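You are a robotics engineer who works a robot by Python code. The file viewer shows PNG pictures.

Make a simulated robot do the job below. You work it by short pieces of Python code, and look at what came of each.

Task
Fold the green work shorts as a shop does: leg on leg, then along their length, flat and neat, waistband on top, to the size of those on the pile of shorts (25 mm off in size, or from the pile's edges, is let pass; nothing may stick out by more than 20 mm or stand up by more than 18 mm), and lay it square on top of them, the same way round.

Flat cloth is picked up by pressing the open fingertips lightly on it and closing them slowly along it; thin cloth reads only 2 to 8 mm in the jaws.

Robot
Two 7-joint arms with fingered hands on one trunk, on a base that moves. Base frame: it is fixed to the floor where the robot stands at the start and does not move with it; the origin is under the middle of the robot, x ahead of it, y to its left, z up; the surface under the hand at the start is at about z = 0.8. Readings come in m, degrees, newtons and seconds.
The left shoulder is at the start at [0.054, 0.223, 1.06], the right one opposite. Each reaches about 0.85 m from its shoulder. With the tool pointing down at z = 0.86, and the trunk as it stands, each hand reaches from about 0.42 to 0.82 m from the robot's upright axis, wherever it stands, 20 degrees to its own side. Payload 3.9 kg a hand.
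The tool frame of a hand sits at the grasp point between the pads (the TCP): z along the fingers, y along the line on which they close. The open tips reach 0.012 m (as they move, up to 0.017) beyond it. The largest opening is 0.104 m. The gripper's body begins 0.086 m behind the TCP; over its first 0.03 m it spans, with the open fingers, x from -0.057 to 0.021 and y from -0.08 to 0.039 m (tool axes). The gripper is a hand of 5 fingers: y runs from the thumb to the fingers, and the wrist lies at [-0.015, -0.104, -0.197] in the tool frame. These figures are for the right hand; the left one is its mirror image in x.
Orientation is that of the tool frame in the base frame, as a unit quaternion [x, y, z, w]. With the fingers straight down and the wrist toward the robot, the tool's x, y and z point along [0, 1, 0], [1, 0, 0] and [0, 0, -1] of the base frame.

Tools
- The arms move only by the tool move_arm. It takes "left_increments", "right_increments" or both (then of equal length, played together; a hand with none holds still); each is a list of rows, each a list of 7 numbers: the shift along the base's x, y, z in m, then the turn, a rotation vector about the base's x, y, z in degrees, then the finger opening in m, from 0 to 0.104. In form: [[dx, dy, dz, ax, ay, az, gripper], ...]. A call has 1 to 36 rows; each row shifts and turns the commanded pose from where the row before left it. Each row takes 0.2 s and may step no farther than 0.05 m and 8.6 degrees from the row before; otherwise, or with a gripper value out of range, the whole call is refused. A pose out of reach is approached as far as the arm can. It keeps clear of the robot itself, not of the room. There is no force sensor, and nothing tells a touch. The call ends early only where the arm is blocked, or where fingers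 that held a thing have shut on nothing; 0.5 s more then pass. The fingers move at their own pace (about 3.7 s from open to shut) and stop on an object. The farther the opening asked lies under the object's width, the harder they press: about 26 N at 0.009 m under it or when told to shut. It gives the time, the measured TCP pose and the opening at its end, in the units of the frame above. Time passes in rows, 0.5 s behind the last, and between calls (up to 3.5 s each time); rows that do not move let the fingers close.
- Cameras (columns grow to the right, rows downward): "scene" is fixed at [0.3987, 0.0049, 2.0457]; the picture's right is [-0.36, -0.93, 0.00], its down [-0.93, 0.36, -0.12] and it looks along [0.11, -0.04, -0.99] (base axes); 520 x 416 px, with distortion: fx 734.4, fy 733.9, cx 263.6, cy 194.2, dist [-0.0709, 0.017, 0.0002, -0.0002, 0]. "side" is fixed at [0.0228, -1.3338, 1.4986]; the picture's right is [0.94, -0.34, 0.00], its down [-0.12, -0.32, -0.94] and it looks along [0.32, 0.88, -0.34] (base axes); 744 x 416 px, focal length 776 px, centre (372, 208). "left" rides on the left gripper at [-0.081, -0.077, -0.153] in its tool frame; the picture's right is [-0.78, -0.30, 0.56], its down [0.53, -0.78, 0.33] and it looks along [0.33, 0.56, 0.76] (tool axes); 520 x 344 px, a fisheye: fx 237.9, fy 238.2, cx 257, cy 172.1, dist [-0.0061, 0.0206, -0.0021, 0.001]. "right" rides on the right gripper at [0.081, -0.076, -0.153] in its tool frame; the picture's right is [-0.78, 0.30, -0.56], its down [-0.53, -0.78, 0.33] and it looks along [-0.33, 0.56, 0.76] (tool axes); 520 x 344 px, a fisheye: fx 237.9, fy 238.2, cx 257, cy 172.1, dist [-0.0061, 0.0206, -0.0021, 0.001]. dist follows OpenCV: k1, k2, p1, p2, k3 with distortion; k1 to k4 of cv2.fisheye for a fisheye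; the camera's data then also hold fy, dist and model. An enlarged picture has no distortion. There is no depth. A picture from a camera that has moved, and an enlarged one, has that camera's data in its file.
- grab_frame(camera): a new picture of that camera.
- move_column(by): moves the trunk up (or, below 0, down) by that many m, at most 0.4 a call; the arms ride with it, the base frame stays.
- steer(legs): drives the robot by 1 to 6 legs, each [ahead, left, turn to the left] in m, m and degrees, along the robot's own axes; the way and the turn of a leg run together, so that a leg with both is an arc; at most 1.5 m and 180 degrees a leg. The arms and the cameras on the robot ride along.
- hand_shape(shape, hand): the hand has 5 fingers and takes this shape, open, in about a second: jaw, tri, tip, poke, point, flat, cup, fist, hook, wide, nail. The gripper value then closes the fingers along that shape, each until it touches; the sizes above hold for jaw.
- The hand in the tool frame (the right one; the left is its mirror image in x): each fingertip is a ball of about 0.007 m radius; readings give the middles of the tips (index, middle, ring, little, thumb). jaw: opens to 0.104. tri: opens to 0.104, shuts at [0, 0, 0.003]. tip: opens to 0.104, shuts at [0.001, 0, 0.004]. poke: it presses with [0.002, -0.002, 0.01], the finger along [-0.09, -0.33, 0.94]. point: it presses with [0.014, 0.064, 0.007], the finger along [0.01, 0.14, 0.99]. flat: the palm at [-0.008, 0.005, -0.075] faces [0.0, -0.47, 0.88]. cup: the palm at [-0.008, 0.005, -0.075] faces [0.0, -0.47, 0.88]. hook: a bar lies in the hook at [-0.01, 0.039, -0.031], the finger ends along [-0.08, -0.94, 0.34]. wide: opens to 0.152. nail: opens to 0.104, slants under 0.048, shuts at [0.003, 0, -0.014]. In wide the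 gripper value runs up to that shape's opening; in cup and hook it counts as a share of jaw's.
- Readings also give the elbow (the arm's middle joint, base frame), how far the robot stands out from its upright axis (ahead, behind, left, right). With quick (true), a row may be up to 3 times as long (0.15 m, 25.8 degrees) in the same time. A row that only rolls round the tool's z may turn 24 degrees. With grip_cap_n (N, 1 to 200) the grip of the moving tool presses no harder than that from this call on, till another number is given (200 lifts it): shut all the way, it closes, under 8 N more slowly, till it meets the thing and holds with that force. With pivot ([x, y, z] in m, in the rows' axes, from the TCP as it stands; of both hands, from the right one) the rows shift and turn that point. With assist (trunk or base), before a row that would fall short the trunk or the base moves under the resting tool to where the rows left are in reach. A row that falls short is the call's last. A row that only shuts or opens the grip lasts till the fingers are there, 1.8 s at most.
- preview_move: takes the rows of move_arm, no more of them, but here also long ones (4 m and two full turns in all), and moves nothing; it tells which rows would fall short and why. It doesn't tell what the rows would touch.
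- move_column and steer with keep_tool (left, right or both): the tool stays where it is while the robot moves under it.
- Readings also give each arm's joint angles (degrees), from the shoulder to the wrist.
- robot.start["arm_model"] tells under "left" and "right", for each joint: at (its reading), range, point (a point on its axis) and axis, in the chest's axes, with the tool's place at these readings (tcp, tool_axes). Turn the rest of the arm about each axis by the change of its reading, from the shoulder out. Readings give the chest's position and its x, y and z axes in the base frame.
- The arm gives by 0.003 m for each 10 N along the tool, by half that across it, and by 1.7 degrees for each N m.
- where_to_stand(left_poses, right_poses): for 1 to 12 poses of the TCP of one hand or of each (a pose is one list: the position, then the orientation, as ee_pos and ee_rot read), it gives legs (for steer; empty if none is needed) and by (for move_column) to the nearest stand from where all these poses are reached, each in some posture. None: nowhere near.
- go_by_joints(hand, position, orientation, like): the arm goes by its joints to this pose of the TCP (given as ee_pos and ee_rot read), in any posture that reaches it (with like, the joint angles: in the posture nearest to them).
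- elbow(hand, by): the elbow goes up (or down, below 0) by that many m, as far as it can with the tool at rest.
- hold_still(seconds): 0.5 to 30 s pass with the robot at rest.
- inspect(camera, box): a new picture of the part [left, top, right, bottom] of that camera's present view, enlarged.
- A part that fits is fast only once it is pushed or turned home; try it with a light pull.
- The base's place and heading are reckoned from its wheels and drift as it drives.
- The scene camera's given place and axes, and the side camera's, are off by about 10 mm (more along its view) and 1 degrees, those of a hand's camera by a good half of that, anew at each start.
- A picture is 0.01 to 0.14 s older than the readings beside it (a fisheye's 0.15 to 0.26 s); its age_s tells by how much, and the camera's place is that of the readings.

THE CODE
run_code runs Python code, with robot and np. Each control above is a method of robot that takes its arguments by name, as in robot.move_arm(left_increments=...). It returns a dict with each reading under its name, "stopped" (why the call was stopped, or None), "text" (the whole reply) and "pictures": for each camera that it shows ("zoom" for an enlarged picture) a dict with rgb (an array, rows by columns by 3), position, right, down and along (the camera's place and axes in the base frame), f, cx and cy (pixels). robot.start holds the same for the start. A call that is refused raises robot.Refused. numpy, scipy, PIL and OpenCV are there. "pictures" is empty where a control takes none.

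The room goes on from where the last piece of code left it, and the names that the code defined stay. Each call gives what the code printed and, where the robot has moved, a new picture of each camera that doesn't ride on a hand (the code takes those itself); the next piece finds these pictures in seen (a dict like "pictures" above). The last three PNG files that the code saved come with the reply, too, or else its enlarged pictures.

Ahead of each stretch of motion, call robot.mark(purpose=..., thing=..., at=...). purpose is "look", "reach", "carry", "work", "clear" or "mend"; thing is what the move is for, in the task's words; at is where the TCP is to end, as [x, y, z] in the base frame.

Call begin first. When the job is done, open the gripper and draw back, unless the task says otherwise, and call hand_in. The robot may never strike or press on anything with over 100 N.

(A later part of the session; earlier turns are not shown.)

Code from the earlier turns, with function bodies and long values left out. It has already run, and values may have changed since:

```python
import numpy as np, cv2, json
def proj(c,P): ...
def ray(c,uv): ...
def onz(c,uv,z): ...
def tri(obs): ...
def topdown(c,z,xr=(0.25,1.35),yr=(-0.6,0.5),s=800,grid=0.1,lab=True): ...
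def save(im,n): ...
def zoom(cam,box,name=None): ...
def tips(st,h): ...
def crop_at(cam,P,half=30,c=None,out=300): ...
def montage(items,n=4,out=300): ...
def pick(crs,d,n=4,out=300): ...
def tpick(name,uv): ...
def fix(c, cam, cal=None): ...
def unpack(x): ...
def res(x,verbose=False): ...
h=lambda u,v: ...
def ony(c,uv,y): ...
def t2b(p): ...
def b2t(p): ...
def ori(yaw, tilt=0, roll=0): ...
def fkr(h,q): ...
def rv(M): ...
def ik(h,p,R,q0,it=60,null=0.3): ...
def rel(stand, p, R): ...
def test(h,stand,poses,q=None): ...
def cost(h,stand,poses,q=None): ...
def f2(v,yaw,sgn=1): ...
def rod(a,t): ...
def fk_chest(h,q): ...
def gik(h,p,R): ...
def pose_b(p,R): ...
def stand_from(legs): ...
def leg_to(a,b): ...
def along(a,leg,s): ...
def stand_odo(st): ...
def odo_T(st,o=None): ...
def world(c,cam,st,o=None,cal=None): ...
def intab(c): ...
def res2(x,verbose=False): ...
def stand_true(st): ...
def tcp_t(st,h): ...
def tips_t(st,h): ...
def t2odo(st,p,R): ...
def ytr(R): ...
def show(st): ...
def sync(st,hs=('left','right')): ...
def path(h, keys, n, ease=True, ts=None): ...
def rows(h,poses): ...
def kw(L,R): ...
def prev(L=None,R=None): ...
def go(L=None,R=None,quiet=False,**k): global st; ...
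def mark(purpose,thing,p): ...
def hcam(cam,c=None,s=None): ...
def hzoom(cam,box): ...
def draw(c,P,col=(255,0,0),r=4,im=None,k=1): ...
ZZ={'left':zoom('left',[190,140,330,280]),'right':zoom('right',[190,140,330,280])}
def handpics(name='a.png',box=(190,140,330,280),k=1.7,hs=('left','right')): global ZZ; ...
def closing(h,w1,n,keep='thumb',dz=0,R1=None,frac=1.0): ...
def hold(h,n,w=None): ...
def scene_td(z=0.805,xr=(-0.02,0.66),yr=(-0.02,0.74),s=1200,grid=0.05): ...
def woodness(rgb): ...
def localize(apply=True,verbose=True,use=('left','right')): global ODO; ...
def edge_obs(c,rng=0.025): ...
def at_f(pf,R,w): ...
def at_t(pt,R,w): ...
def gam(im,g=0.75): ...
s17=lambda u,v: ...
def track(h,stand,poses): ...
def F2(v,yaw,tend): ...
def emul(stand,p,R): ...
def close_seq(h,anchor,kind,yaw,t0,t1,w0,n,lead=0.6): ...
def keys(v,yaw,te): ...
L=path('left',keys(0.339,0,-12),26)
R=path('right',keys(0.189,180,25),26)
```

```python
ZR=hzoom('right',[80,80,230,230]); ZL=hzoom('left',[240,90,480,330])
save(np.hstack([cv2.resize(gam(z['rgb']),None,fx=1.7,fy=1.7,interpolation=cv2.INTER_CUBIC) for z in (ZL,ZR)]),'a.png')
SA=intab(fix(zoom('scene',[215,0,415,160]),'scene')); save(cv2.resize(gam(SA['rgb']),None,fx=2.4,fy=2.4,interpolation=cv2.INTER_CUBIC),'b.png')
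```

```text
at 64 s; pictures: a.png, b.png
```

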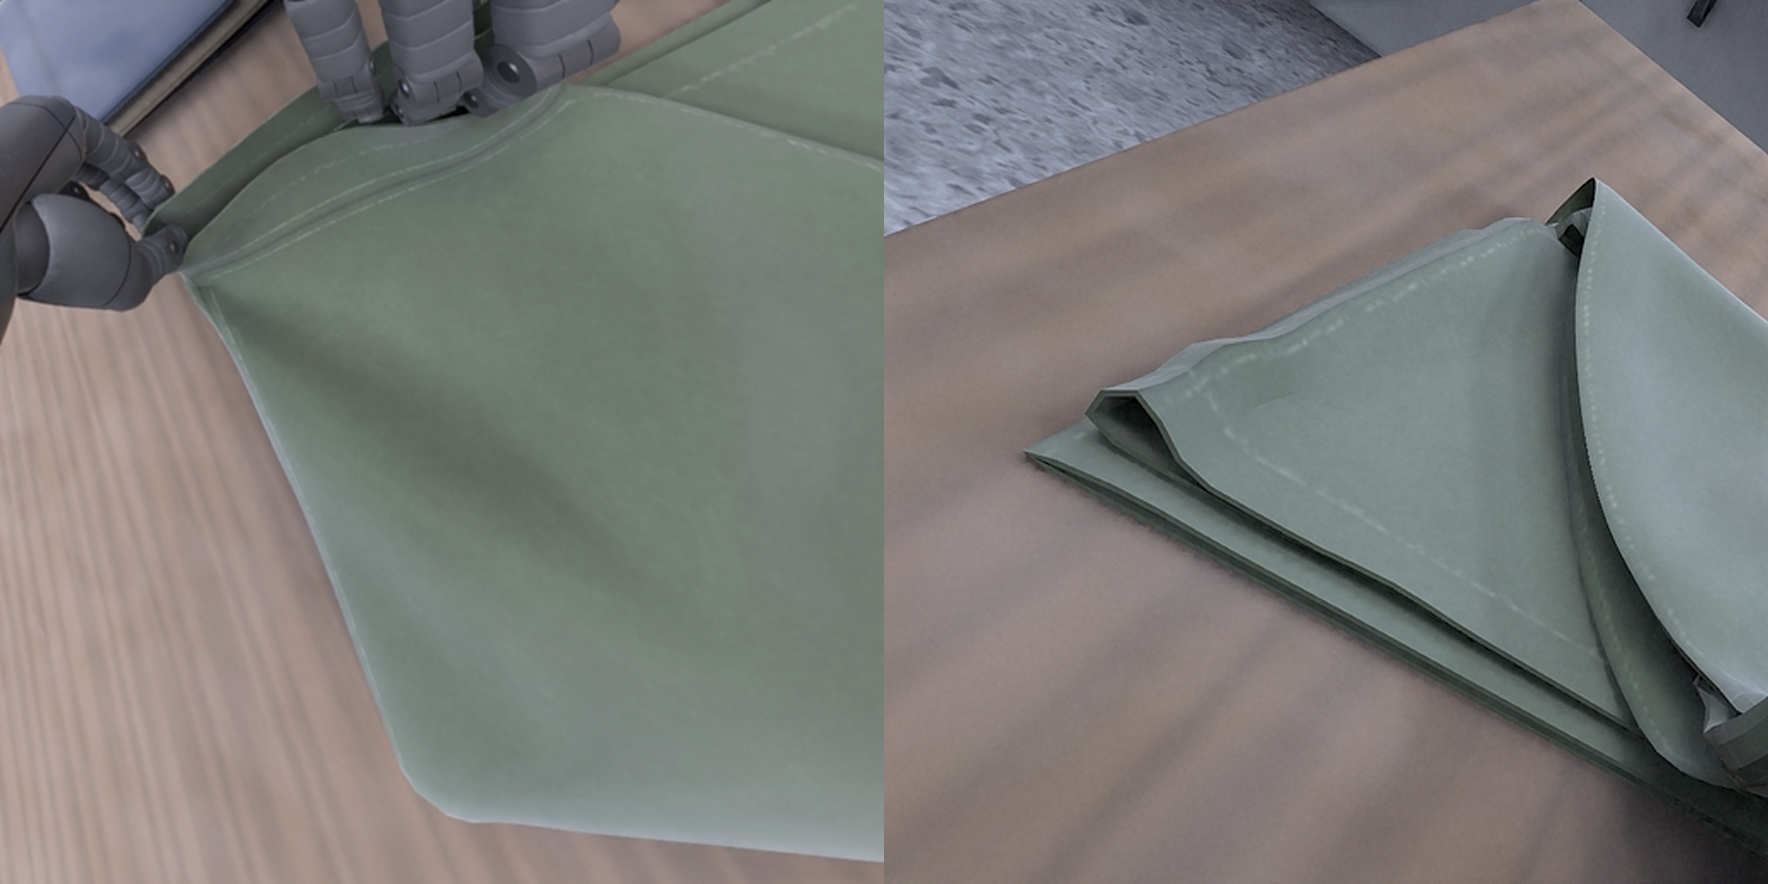

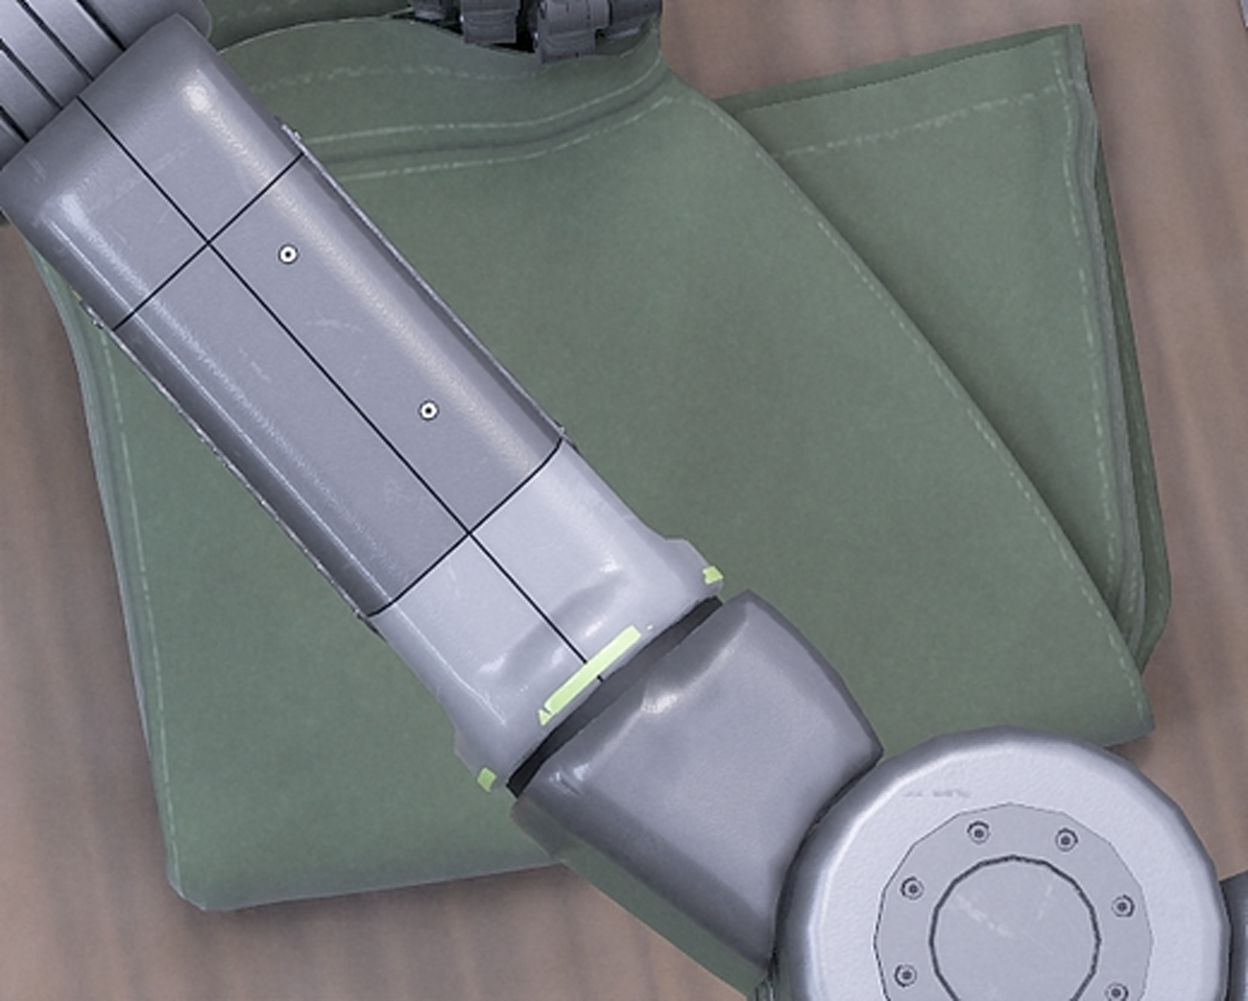

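```python
sk=lambda u,v,k:((u+0.5)/k-0.5,(v+0.5)/k-0.5)
for n,a_,c2,b_ in (('fold outer top',(1153,729),ZR,(1594-884,179)),('hem corner',(1082,24),ZR,(1023-884,455)),('band junction',(663,72),ZL,(565,84)),('nose centre corner',(203,909),ZL,(455,818))):
    p,e=tri([(SA,sk(*a_,2.4)),(c2,sk(*b_,1.7))]); print(n,p.round(4),np.round(e,4))
print(onz(ZL,sk(197,284,1.7),0.845).round(3),onz(SA,sk(400,155,2.4),0.84).round(3),onz(SA,sk(500,870,2.4),0.82).round(3))
```

```text
fold outer top [0.271  0.0835 0.8256] [0.0016 0.0016]
hem corner [0.4792 0.046  0.8024] [0.0011 0.0011]
band junction [0.4793 0.1737 0.8433] [0.002 0.002]
nose centre corner [0.2804 0.3491 0.8264] [0.0022 0.0022]
[0.48  0.342 0.845] [0.472 0.251 0.84 ] [0.275 0.269 0.82 ]
at 64 s; pictures: none, as the robot has not moved
```

```python
L=path('left',[((0.535,0.340,0.853),ori(0,-11),0),((0.549,0.341,0.846),ori(0,-8),0)],5)
R=path('right',[((0.535,0.188,0.853),ori(180,30),0),((0.548,0.187,0.846),ori(180,32),0)],5)
ok=prev(L,R)
if ok:
    go(L,R)
    mark('clear','green work shorts, waistband',(0.56,0.34,0.93))
    L=path('left',[at_t((0.545,0.341,0.850),ori(0,-2),0.022),at_t((0.560,0.341,0.872),ori(0,4),0.032),at_t((0.555,0.341,0.925),ori(0,4),0.04)],11,ease=False,ts=[0,0.37,0.7,1])
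    R=path('right',[at_f((0.540,0.187,0.856),ori(180,16),0.022),at_f((0.558,0.187,0.872),ori(180,6),0.032),at_f((0.553,0.187,0.925),ori(180,0),0.04)],11,ease=False,ts=[0,0.37,0.7,1])
    if prev(L,R): go(L,R)
    G={k:hcam(k) for k in('left','right')}
    save(np.hstack([cv2.resize(G[k]['rgb'],None,fx=1.7,fy=1.7) for k in G]),'a.png'); save(scene_td(z=0.815,xr=(0.15,0.6),yr=(-0.02,0.46),s=1700),'b.png')
```

```text
left_increments max step 0.013 m 1.7 deg
right_increments max step 0.012 m 1.8 deg
every row is in reach
t 65.0 stopped None stand [ 0.31  -0.195 85.626] chest z 1.0659
  left [0.5497 0.3404 0.8463] [ 0.1 -7.9 -0.1] w 0.0061 q [96.5, -16.5, -84.1, 36.8, 99.8, -67.7, -35.7]
     tips [[0.5608, 0.3356, 0.8407], [0.5579, 0.3507, 0.842], [0.555, 0.3685, 0.8454], [0.5576, 0.3831, 0.857], [0.5468, 0.3391, 0.8458]]
  right [0.5492 0.1866 0.8458] [179.8  32.2   0.3] w 0.0032 q [52.4, 69.7, -51.1, 102.9, 142.6, -66.8, -82.9]
     tips [[0.5384, 0.1797, 0.8476], [0.5398, 0.1975, 0.8471], [0.5466, 0.2142, 0.8463], [0.5515, 0.2284, 0.8586], [0.5522, 0.1855, 0.8434]]
left_increments max step 0.020 m 1.7 deg
right_increments max step 0.021 m 3.9 deg
every row is in reach
t 68.6 stopped None stand [ 0.31  -0.195 85.626] chest z 1.0656
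  left [0.5832 0.3401 0.9312] [-0.1  3.9  0.2] w 0.0386 q [103.5, -15.0, -83.5, 38.5, 111.7, -62.3, -36.7]
     tips [[0.6101, 0.3339, 0.9288], [0.6105, 0.3508, 0.929], [0.6103, 0.3675, 0.9329], [0.611, 0.383, 0.9451], [0.5564, 0.3403, 0.9266]]
  right [0.5818 0.1868 0.9289] [-179.9    0.3    0.3] w 0.0386 q [80.4, 66.2, -54.3, 110.1, 118.3, -86.1, -48.5]
     tips [[0.5545, 0.1814, 0.9251], [0.5548, 0.1977, 0.925], [0.5553, 0.2154, 0.9292], [0.5526, 0.2299, 0.9415], [0.6094, 0.1869, 0.9253]]
at 69 s; pictures: scene, side, a.png, b.png
```

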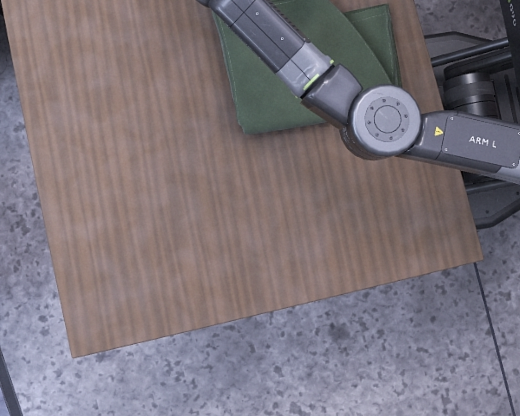

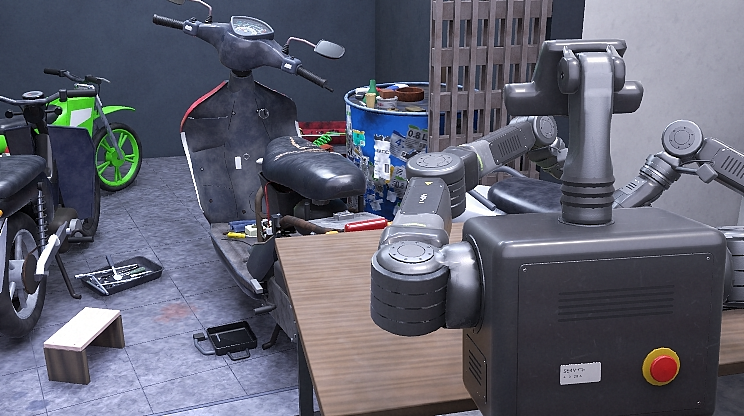

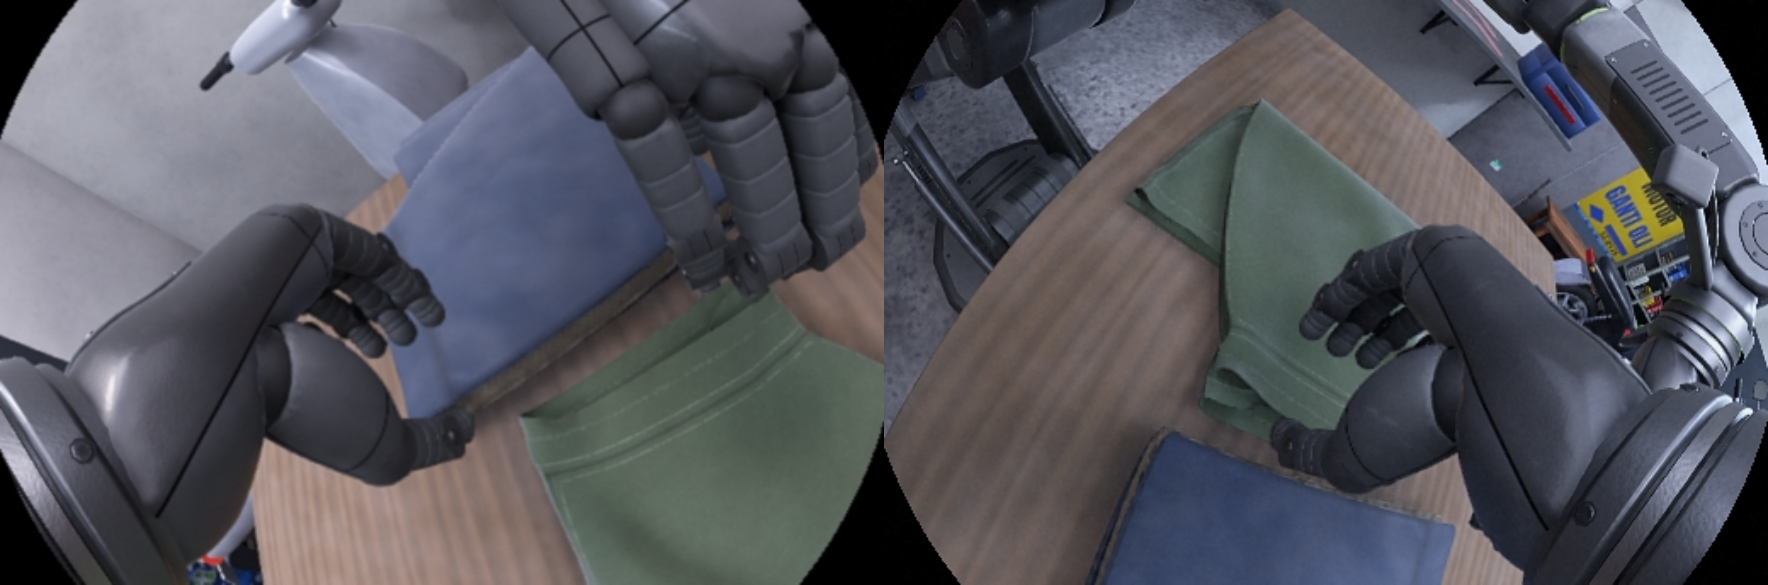

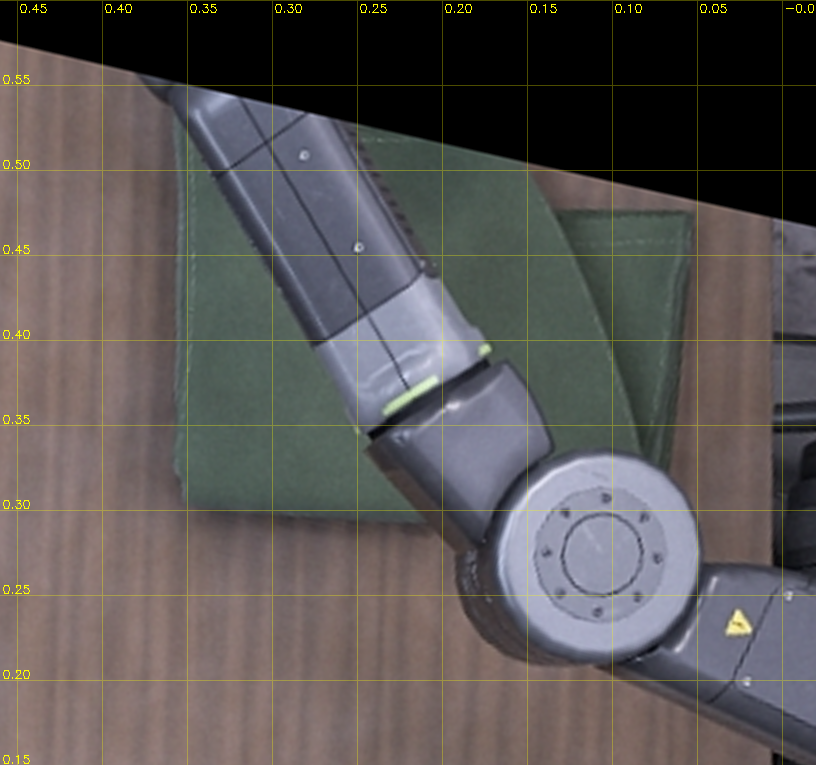

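```python
ZR=hzoom('right',[150,170,290,310]); ZL=hzoom('left',[290,130,490,320])
save(np.hstack([cv2.resize(gam(z['rgb']),None,fx=1.7,fy=1.7,interpolation=cv2.INTER_CUBIC) for z in (ZL,ZR)]),'a.png')
localize(apply=False)
save(np.hstack([topdown(G[k],0.812,(0.25,0.66),(0.0,0.46),1900,0.02) for k in G]),'b.png')
save(np.hstack([topdown(G[k],0.845,(0.55,0.96),(0.08,0.5),2000,0.02) for k in G]),'c.png')
```

```text
left edge 1 6 res mm 6.7 +- 3.0
   left edge 2 6 res mm 3.8 +- 0.7
   right edge 0 42 res mm -1.3 +- 2.8
   right edge 3 37 res mm -0.5 +- 0.6
stand [ 0.3104 -0.1951 85.6264] -> [ 0.3077 -0.1911 85.7655]
at 69 s; pictures: a.png, b.png, c.png
```

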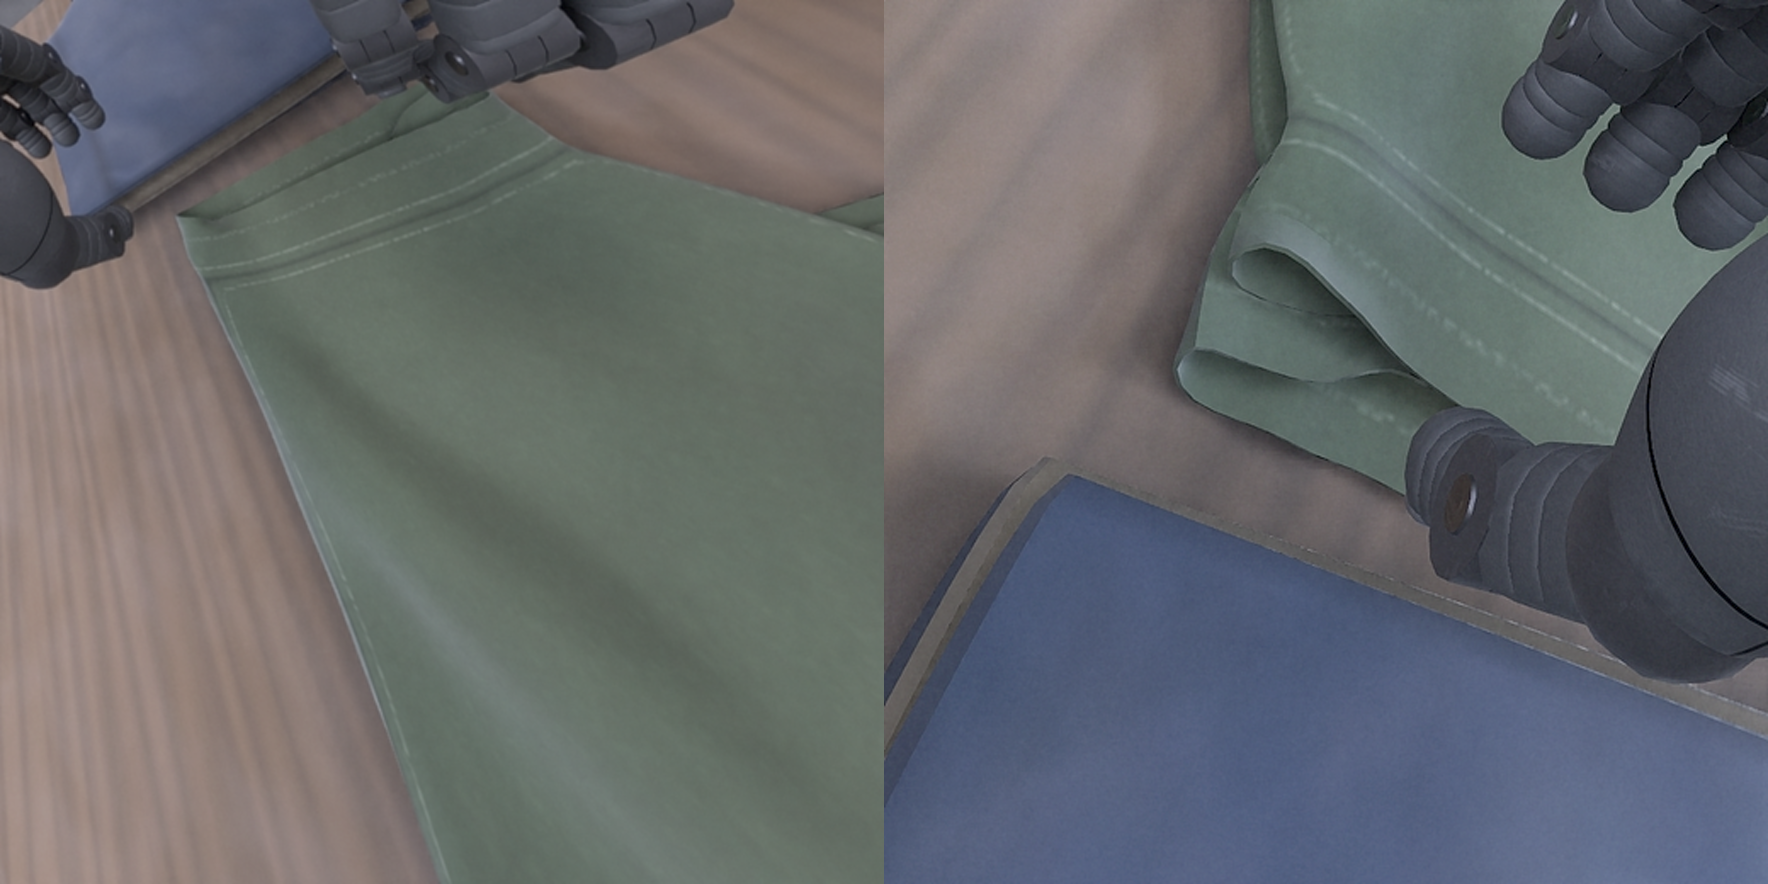

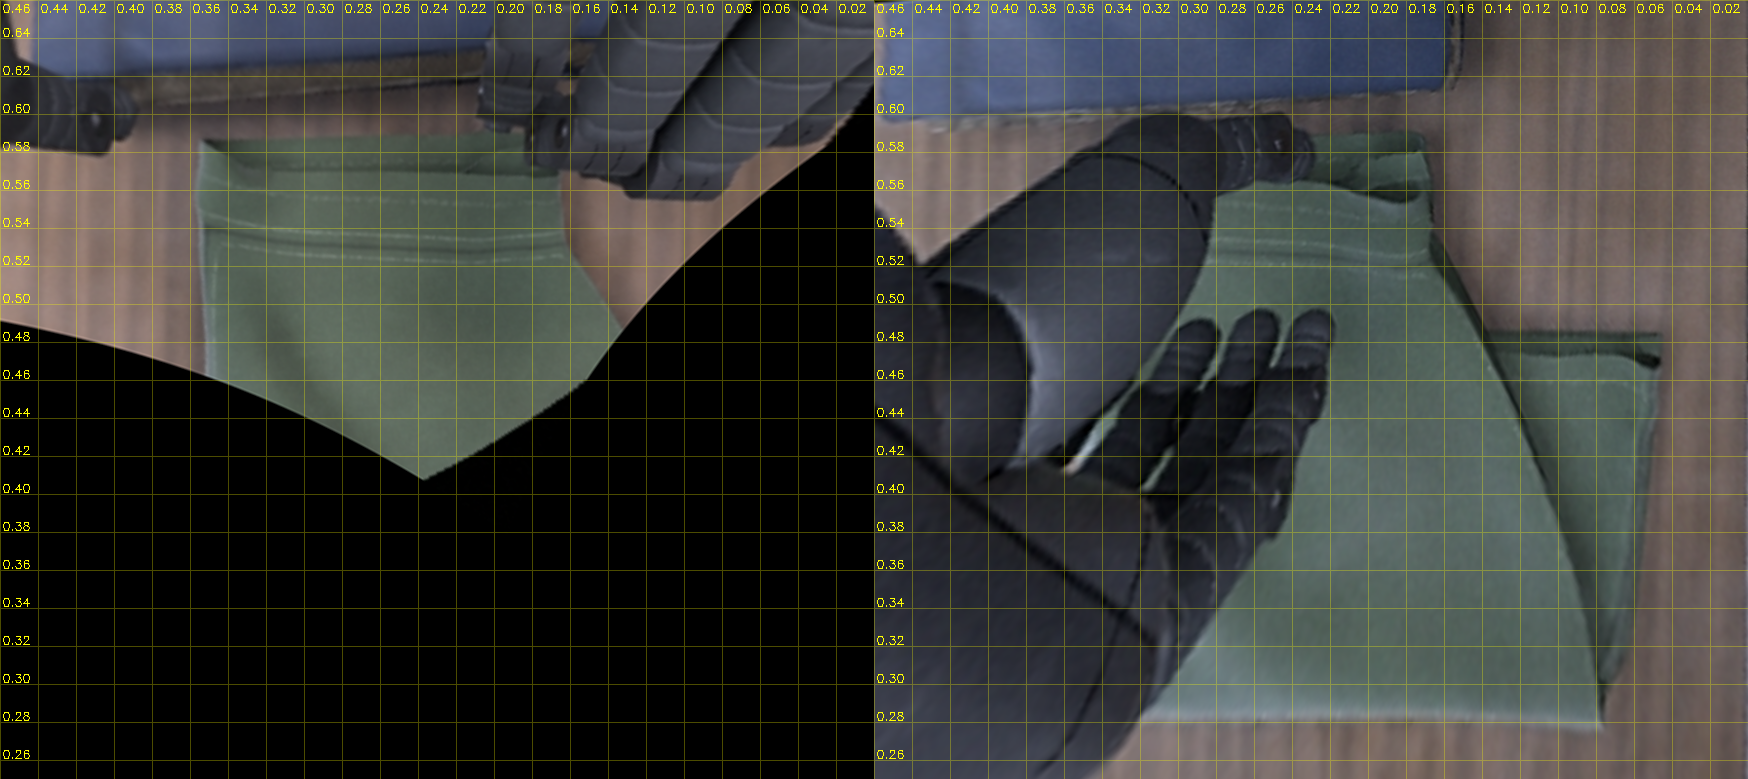

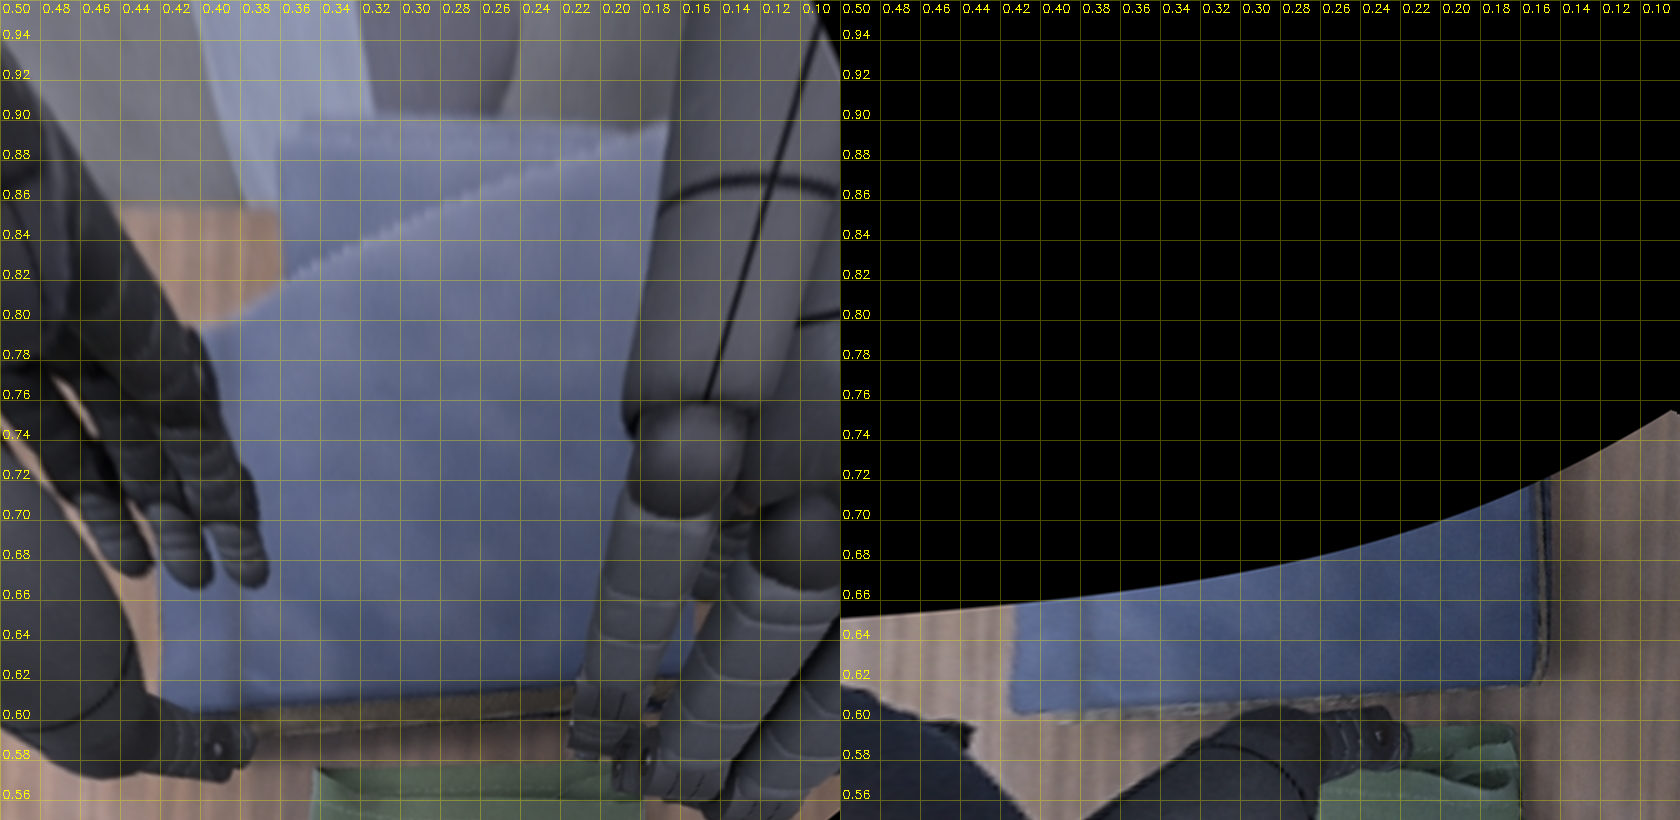

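```python
mark('mend','green work shorts, waistband back to the length of the pile',(0.52,0.195,0.815))
RL,RR_=ori(0,-14),ori(180,5)
L=path('left',[at_f((0.560,0.337,0.85),RL,0.04),at_f((0.560,0.337,0.8138),RL,0.04)],8,ts=[0,0.55,1])
R=path('right',[at_t((0.578,0.197,0.86),RR_,0.04),at_t((0.577,0.197,0.8092),RR_,0.04)],8,ts=[0,0.5,1])
L+=[at_f((0.560-d,0.337,0.8138),RL,0.04) for d in(0.0,0.004,0.009,0.014)]
R+=[at_t((0.577-d,0.197,0.8092),RR_,0.04) for d in(0.0,0.005,0.010,0.016)]
if prev(L,R):
    go(L,R)
    G={k:hcam(k) for k in('left','right')}
    save(np.hstack([cv2.resize(gam(G[k]['rgb']),None,fx=1.7,fy=1.7) for k in G]),'a.png'); save(scene_td(z=0.815,xr=(0.15,0.6),yr=(-0.02,0.46),s=1700),'b.png')
    handpics('c.png',box=(150,100,370,320))
```

```text
left_increments max step 0.023 m 5.2 deg
right_increments max step 0.021 m 1.6 deg
every row is in reach
t 71.5 stopped None stand [ 0.31  -0.195 85.626] chest z 1.066
  left [0.5202 0.335  0.8252] [  0.  -13.8   0. ] w 0.0388 q [98.7, -13.6, -94.2, 42.2, 105.2, -67.1, -32.8]
     tips [[0.5451, 0.3288, 0.8147], [0.5455, 0.3457, 0.8147], [0.5464, 0.3624, 0.8185], [0.5508, 0.3779, 0.8299], [0.4933, 0.3351, 0.8289]]
  right [0.5346 0.1968 0.8158] [-1.798e+02  5.000e+00 -1.000e-01] w 0.0399 q [66.9, 62.8, -60.6, 111.0, 110.3, -69.2, -55.2]
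     tips [[0.507, 0.1914, 0.8142], [0.5073, 0.2077, 0.8142], [0.5081, 0.2253, 0.8185], [0.5064, 0.2397, 0.8311], [0.5631, 0.1969, 0.8101]]
at 72 s; pictures: scene, side, a.png, b.png, c.png
```

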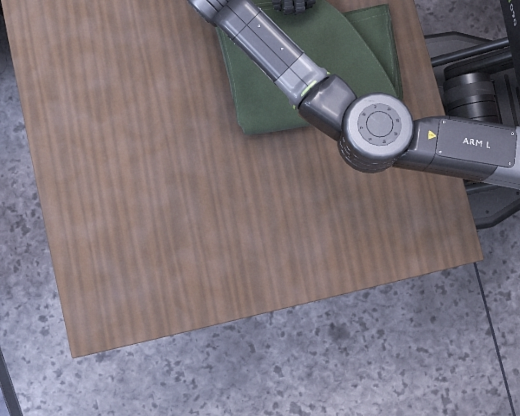

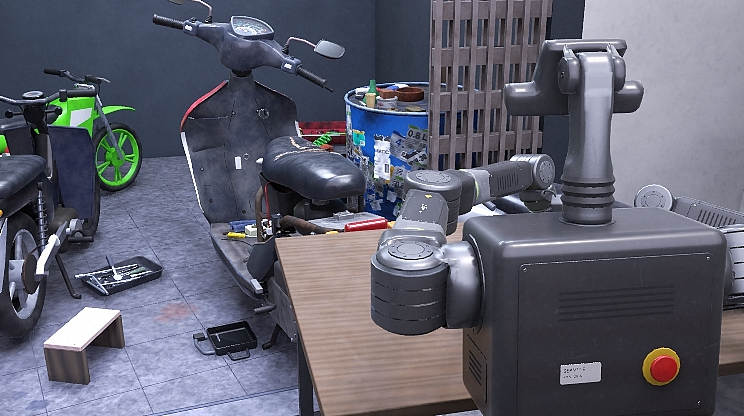

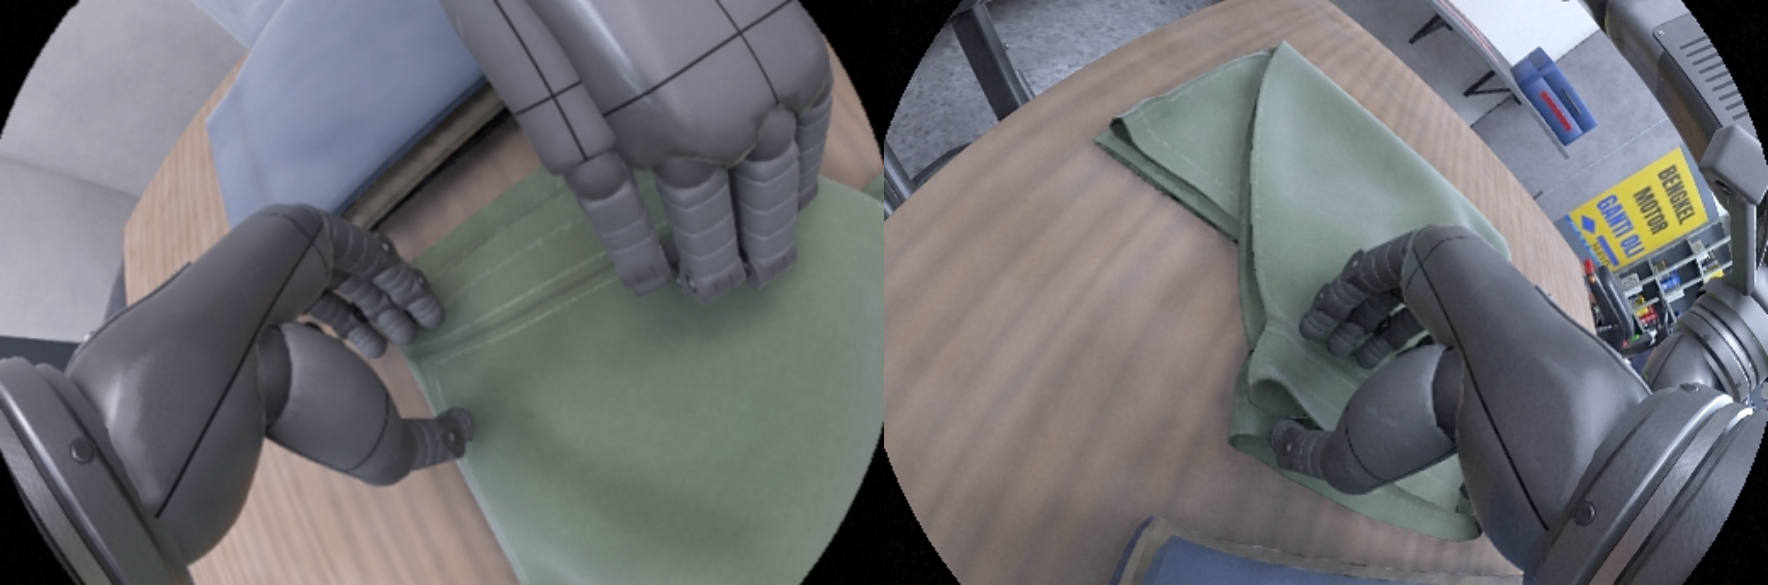

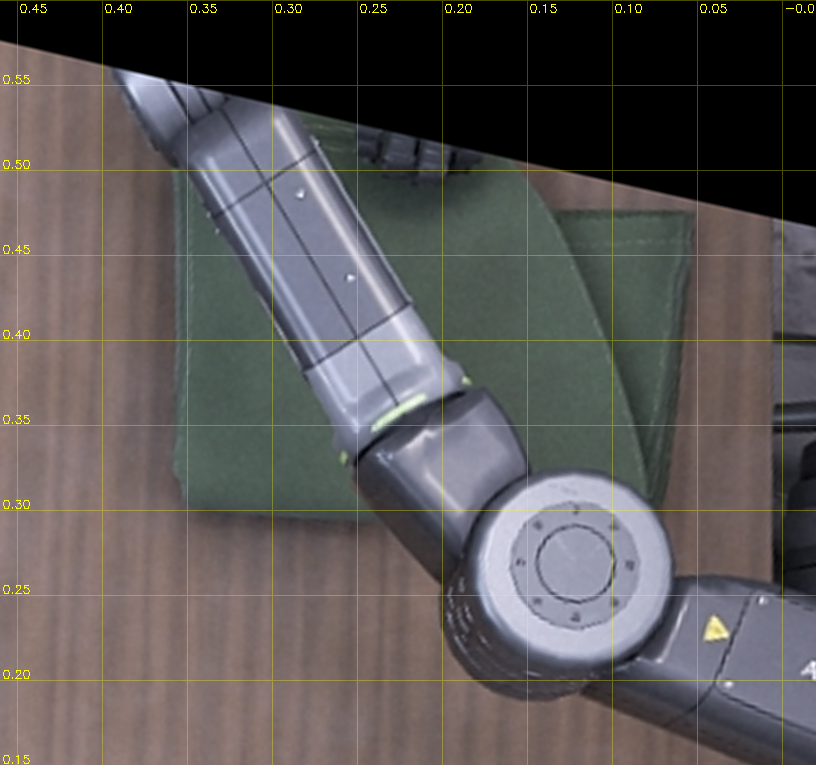

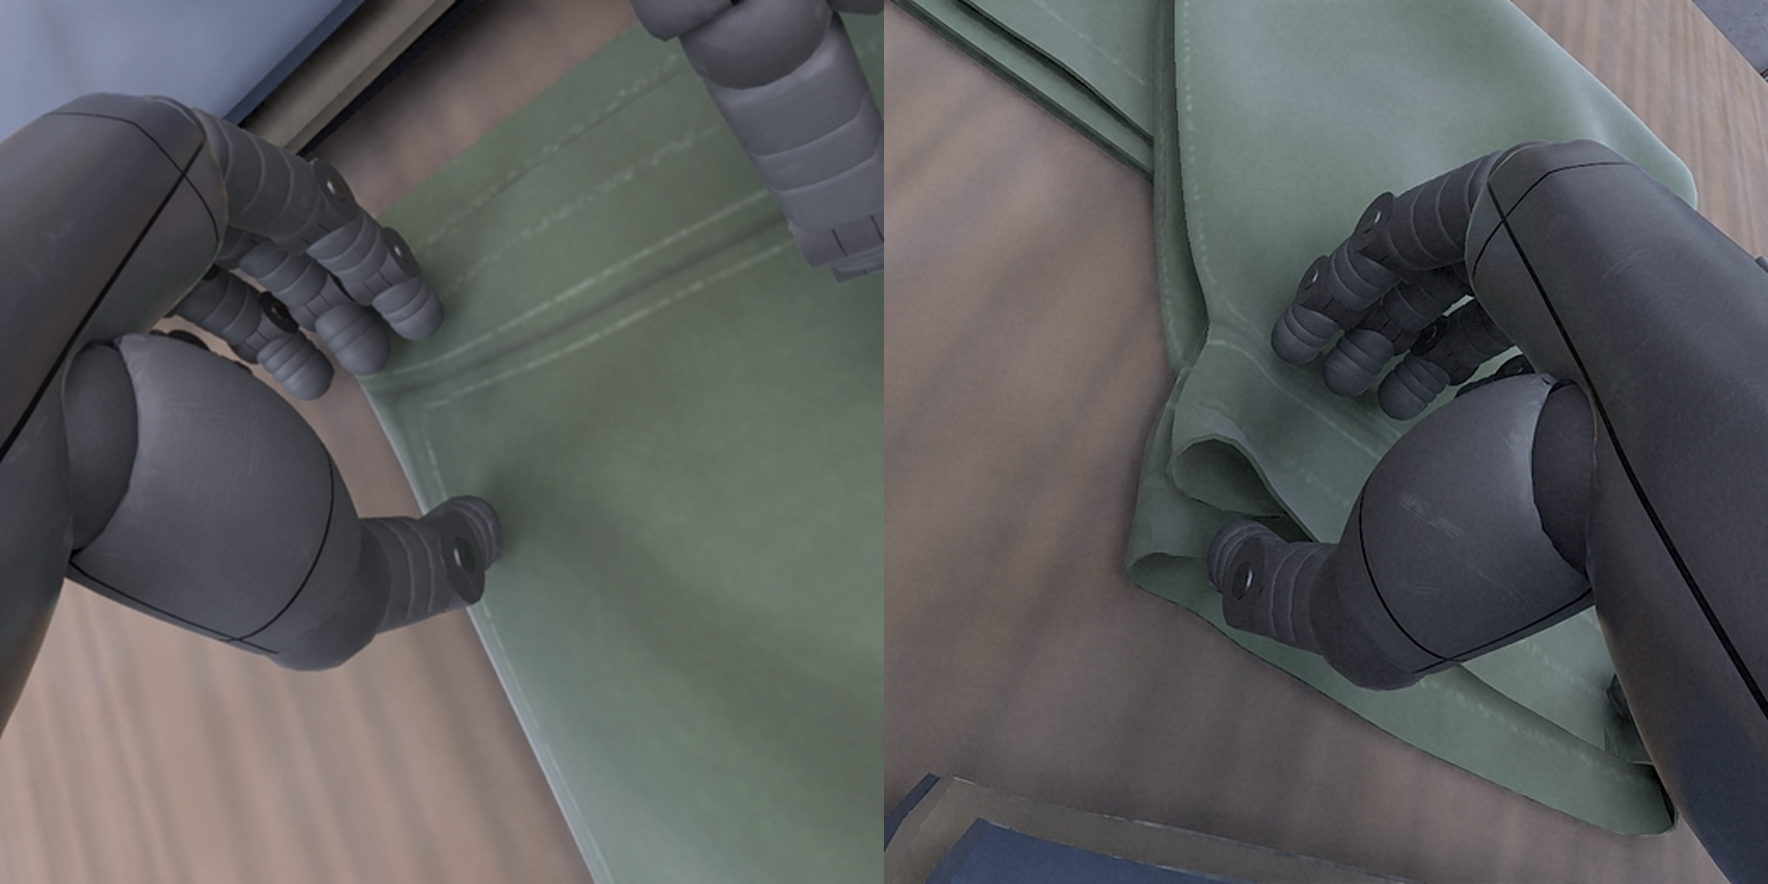

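```python
save(np.hstack([topdown(G[k],0.803,(0.25,0.66),(0.0,0.46),1900,0.02) for k in G]),'b.png')
for n,uv in (('lower band outer',(1135-884,583)),('lower band mid',(1420-884,750)),('lower band centre',(1650-884,833))): print(n,onz(ZZ['right'],sk(*uv,1.7),0.801).round(4))
for n,uv in (('before: lower band outer',(1192-884,400)),('before',(1395-884,490))): print(n,onz(ZR,sk(*uv,1.7),0.801).round(4))
for n,uv in (('band seam now',(600,300)),('lower edge now',(520,112)),('top edge now',(560,150))): print(n,onz(ZZ['left'],sk(*uv,1.7),0.808 if 'lower' not in n else 0.801).round(4))
for n,uv in (('band seam before',(400,231)),('lower edge before',(300,150)),('top edge before',(330,166))): print(n,onz(ZL,sk(*uv,1.7),0.808 if 'lower' not in n else 0.801).round(4))
```

```text
lower band outer [0.5744 0.1797 0.801 ]
lower band mid [0.5807 0.2638 0.801 ]
lower band centre [0.5753 0.3528 0.801 ]
before: lower band outer [0.5889 0.1805 0.801 ]
before [0.5868 0.2339 0.801 ]
band seam now [0.5278 0.2895 0.808 ]
lower edge now [0.5831 0.2833 0.801 ]
top edge now [0.5645 0.2791 0.808 ]
band seam before [0.5261 0.2419 0.808 ]
lower edge before [0.5902 0.259  0.801 ]
top edge before [0.5711 0.2504 0.808 ]
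at 72 s; pictures: b.png
```

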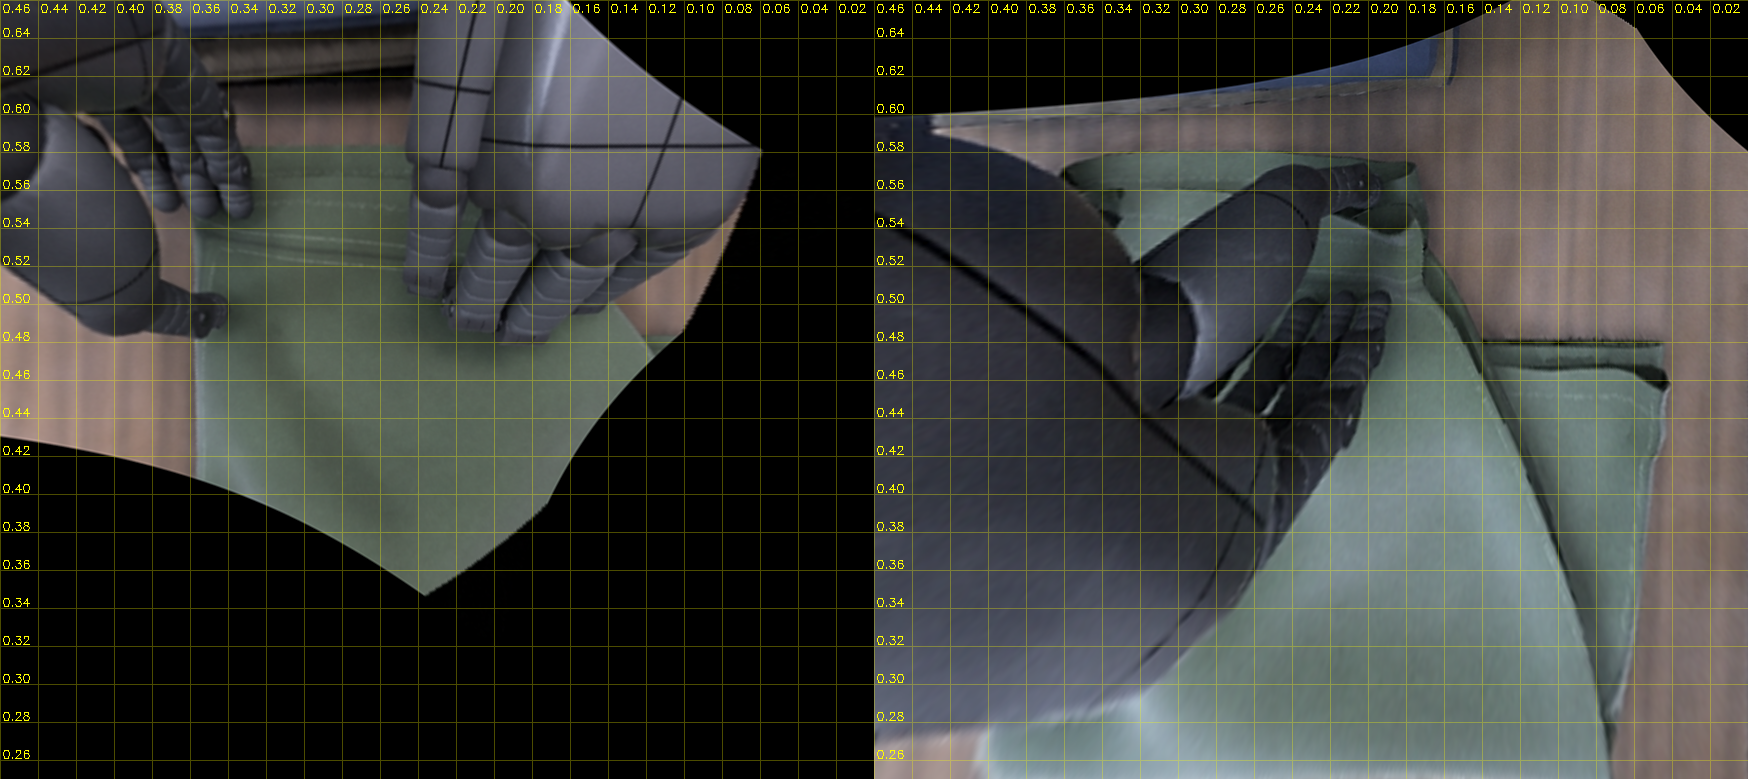

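```python
L=[at_f((0.547-d,0.339,0.8100),ori(0,-16),0.04) for d in(0.0,0.002,0.008,0.014,0.020,0.025,0.029)]
R=[at_t((0.561-d,0.197,0.8092),RR_,0.04) for d in(0.0,0.0,0.002,0.006,0.011,0.015,0.018)]
if prev(L,R):
    go(L,R)
    G={k:hcam(k) for k in('left','right')}
    save(np.hstack([cv2.resize(gam(G[k]['rgb']),None,fx=1.7,fy=1.7) for k in G]),'a.png'); save(scene_td(z=0.815,xr=(0.15,0.6),yr=(-0.02,0.46),s=1700),'b.png')
    save(np.hstack([topdown(G[k],0.803,(0.25,0.66),(0.0,0.46),1900,0.02) for k in G]),'c.png')
```

```text
left_increments max step 0.006 m 2.0 deg
right_increments max step 0.005 m 0.0 deg
every row is in reach
t 74.0 stopped None stand [ 0.31  -0.195 85.626] chest z 1.066
  left [0.4927 0.3375 0.8225] [ -0.  -15.9  -0.1] w 0.0391 q [98.8, -9.4, -94.4, 47.6, 103.8, -68.3, -31.2]
     tips [[0.517, 0.3314, 0.8118], [0.5177, 0.3481, 0.8111], [0.5187, 0.3648, 0.8148], [0.5235, 0.3804, 0.8261], [0.466, 0.3376, 0.8272]]
  right [0.5162 0.1972 0.8158] [-1.798e+02  5.000e+00 -1.000e-01] w 0.0391 q [67.3, 60.5, -61.0, 112.0, 108.3, -68.4, -52.0]
     tips [[0.4886, 0.1918, 0.8142], [0.4889, 0.2081, 0.8142], [0.4897, 0.2257, 0.8185], [0.488, 0.2402, 0.8311], [0.5433, 0.1973, 0.8104]]
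at 74 s; pictures: scene, side, a.png, b.png, c.png
```

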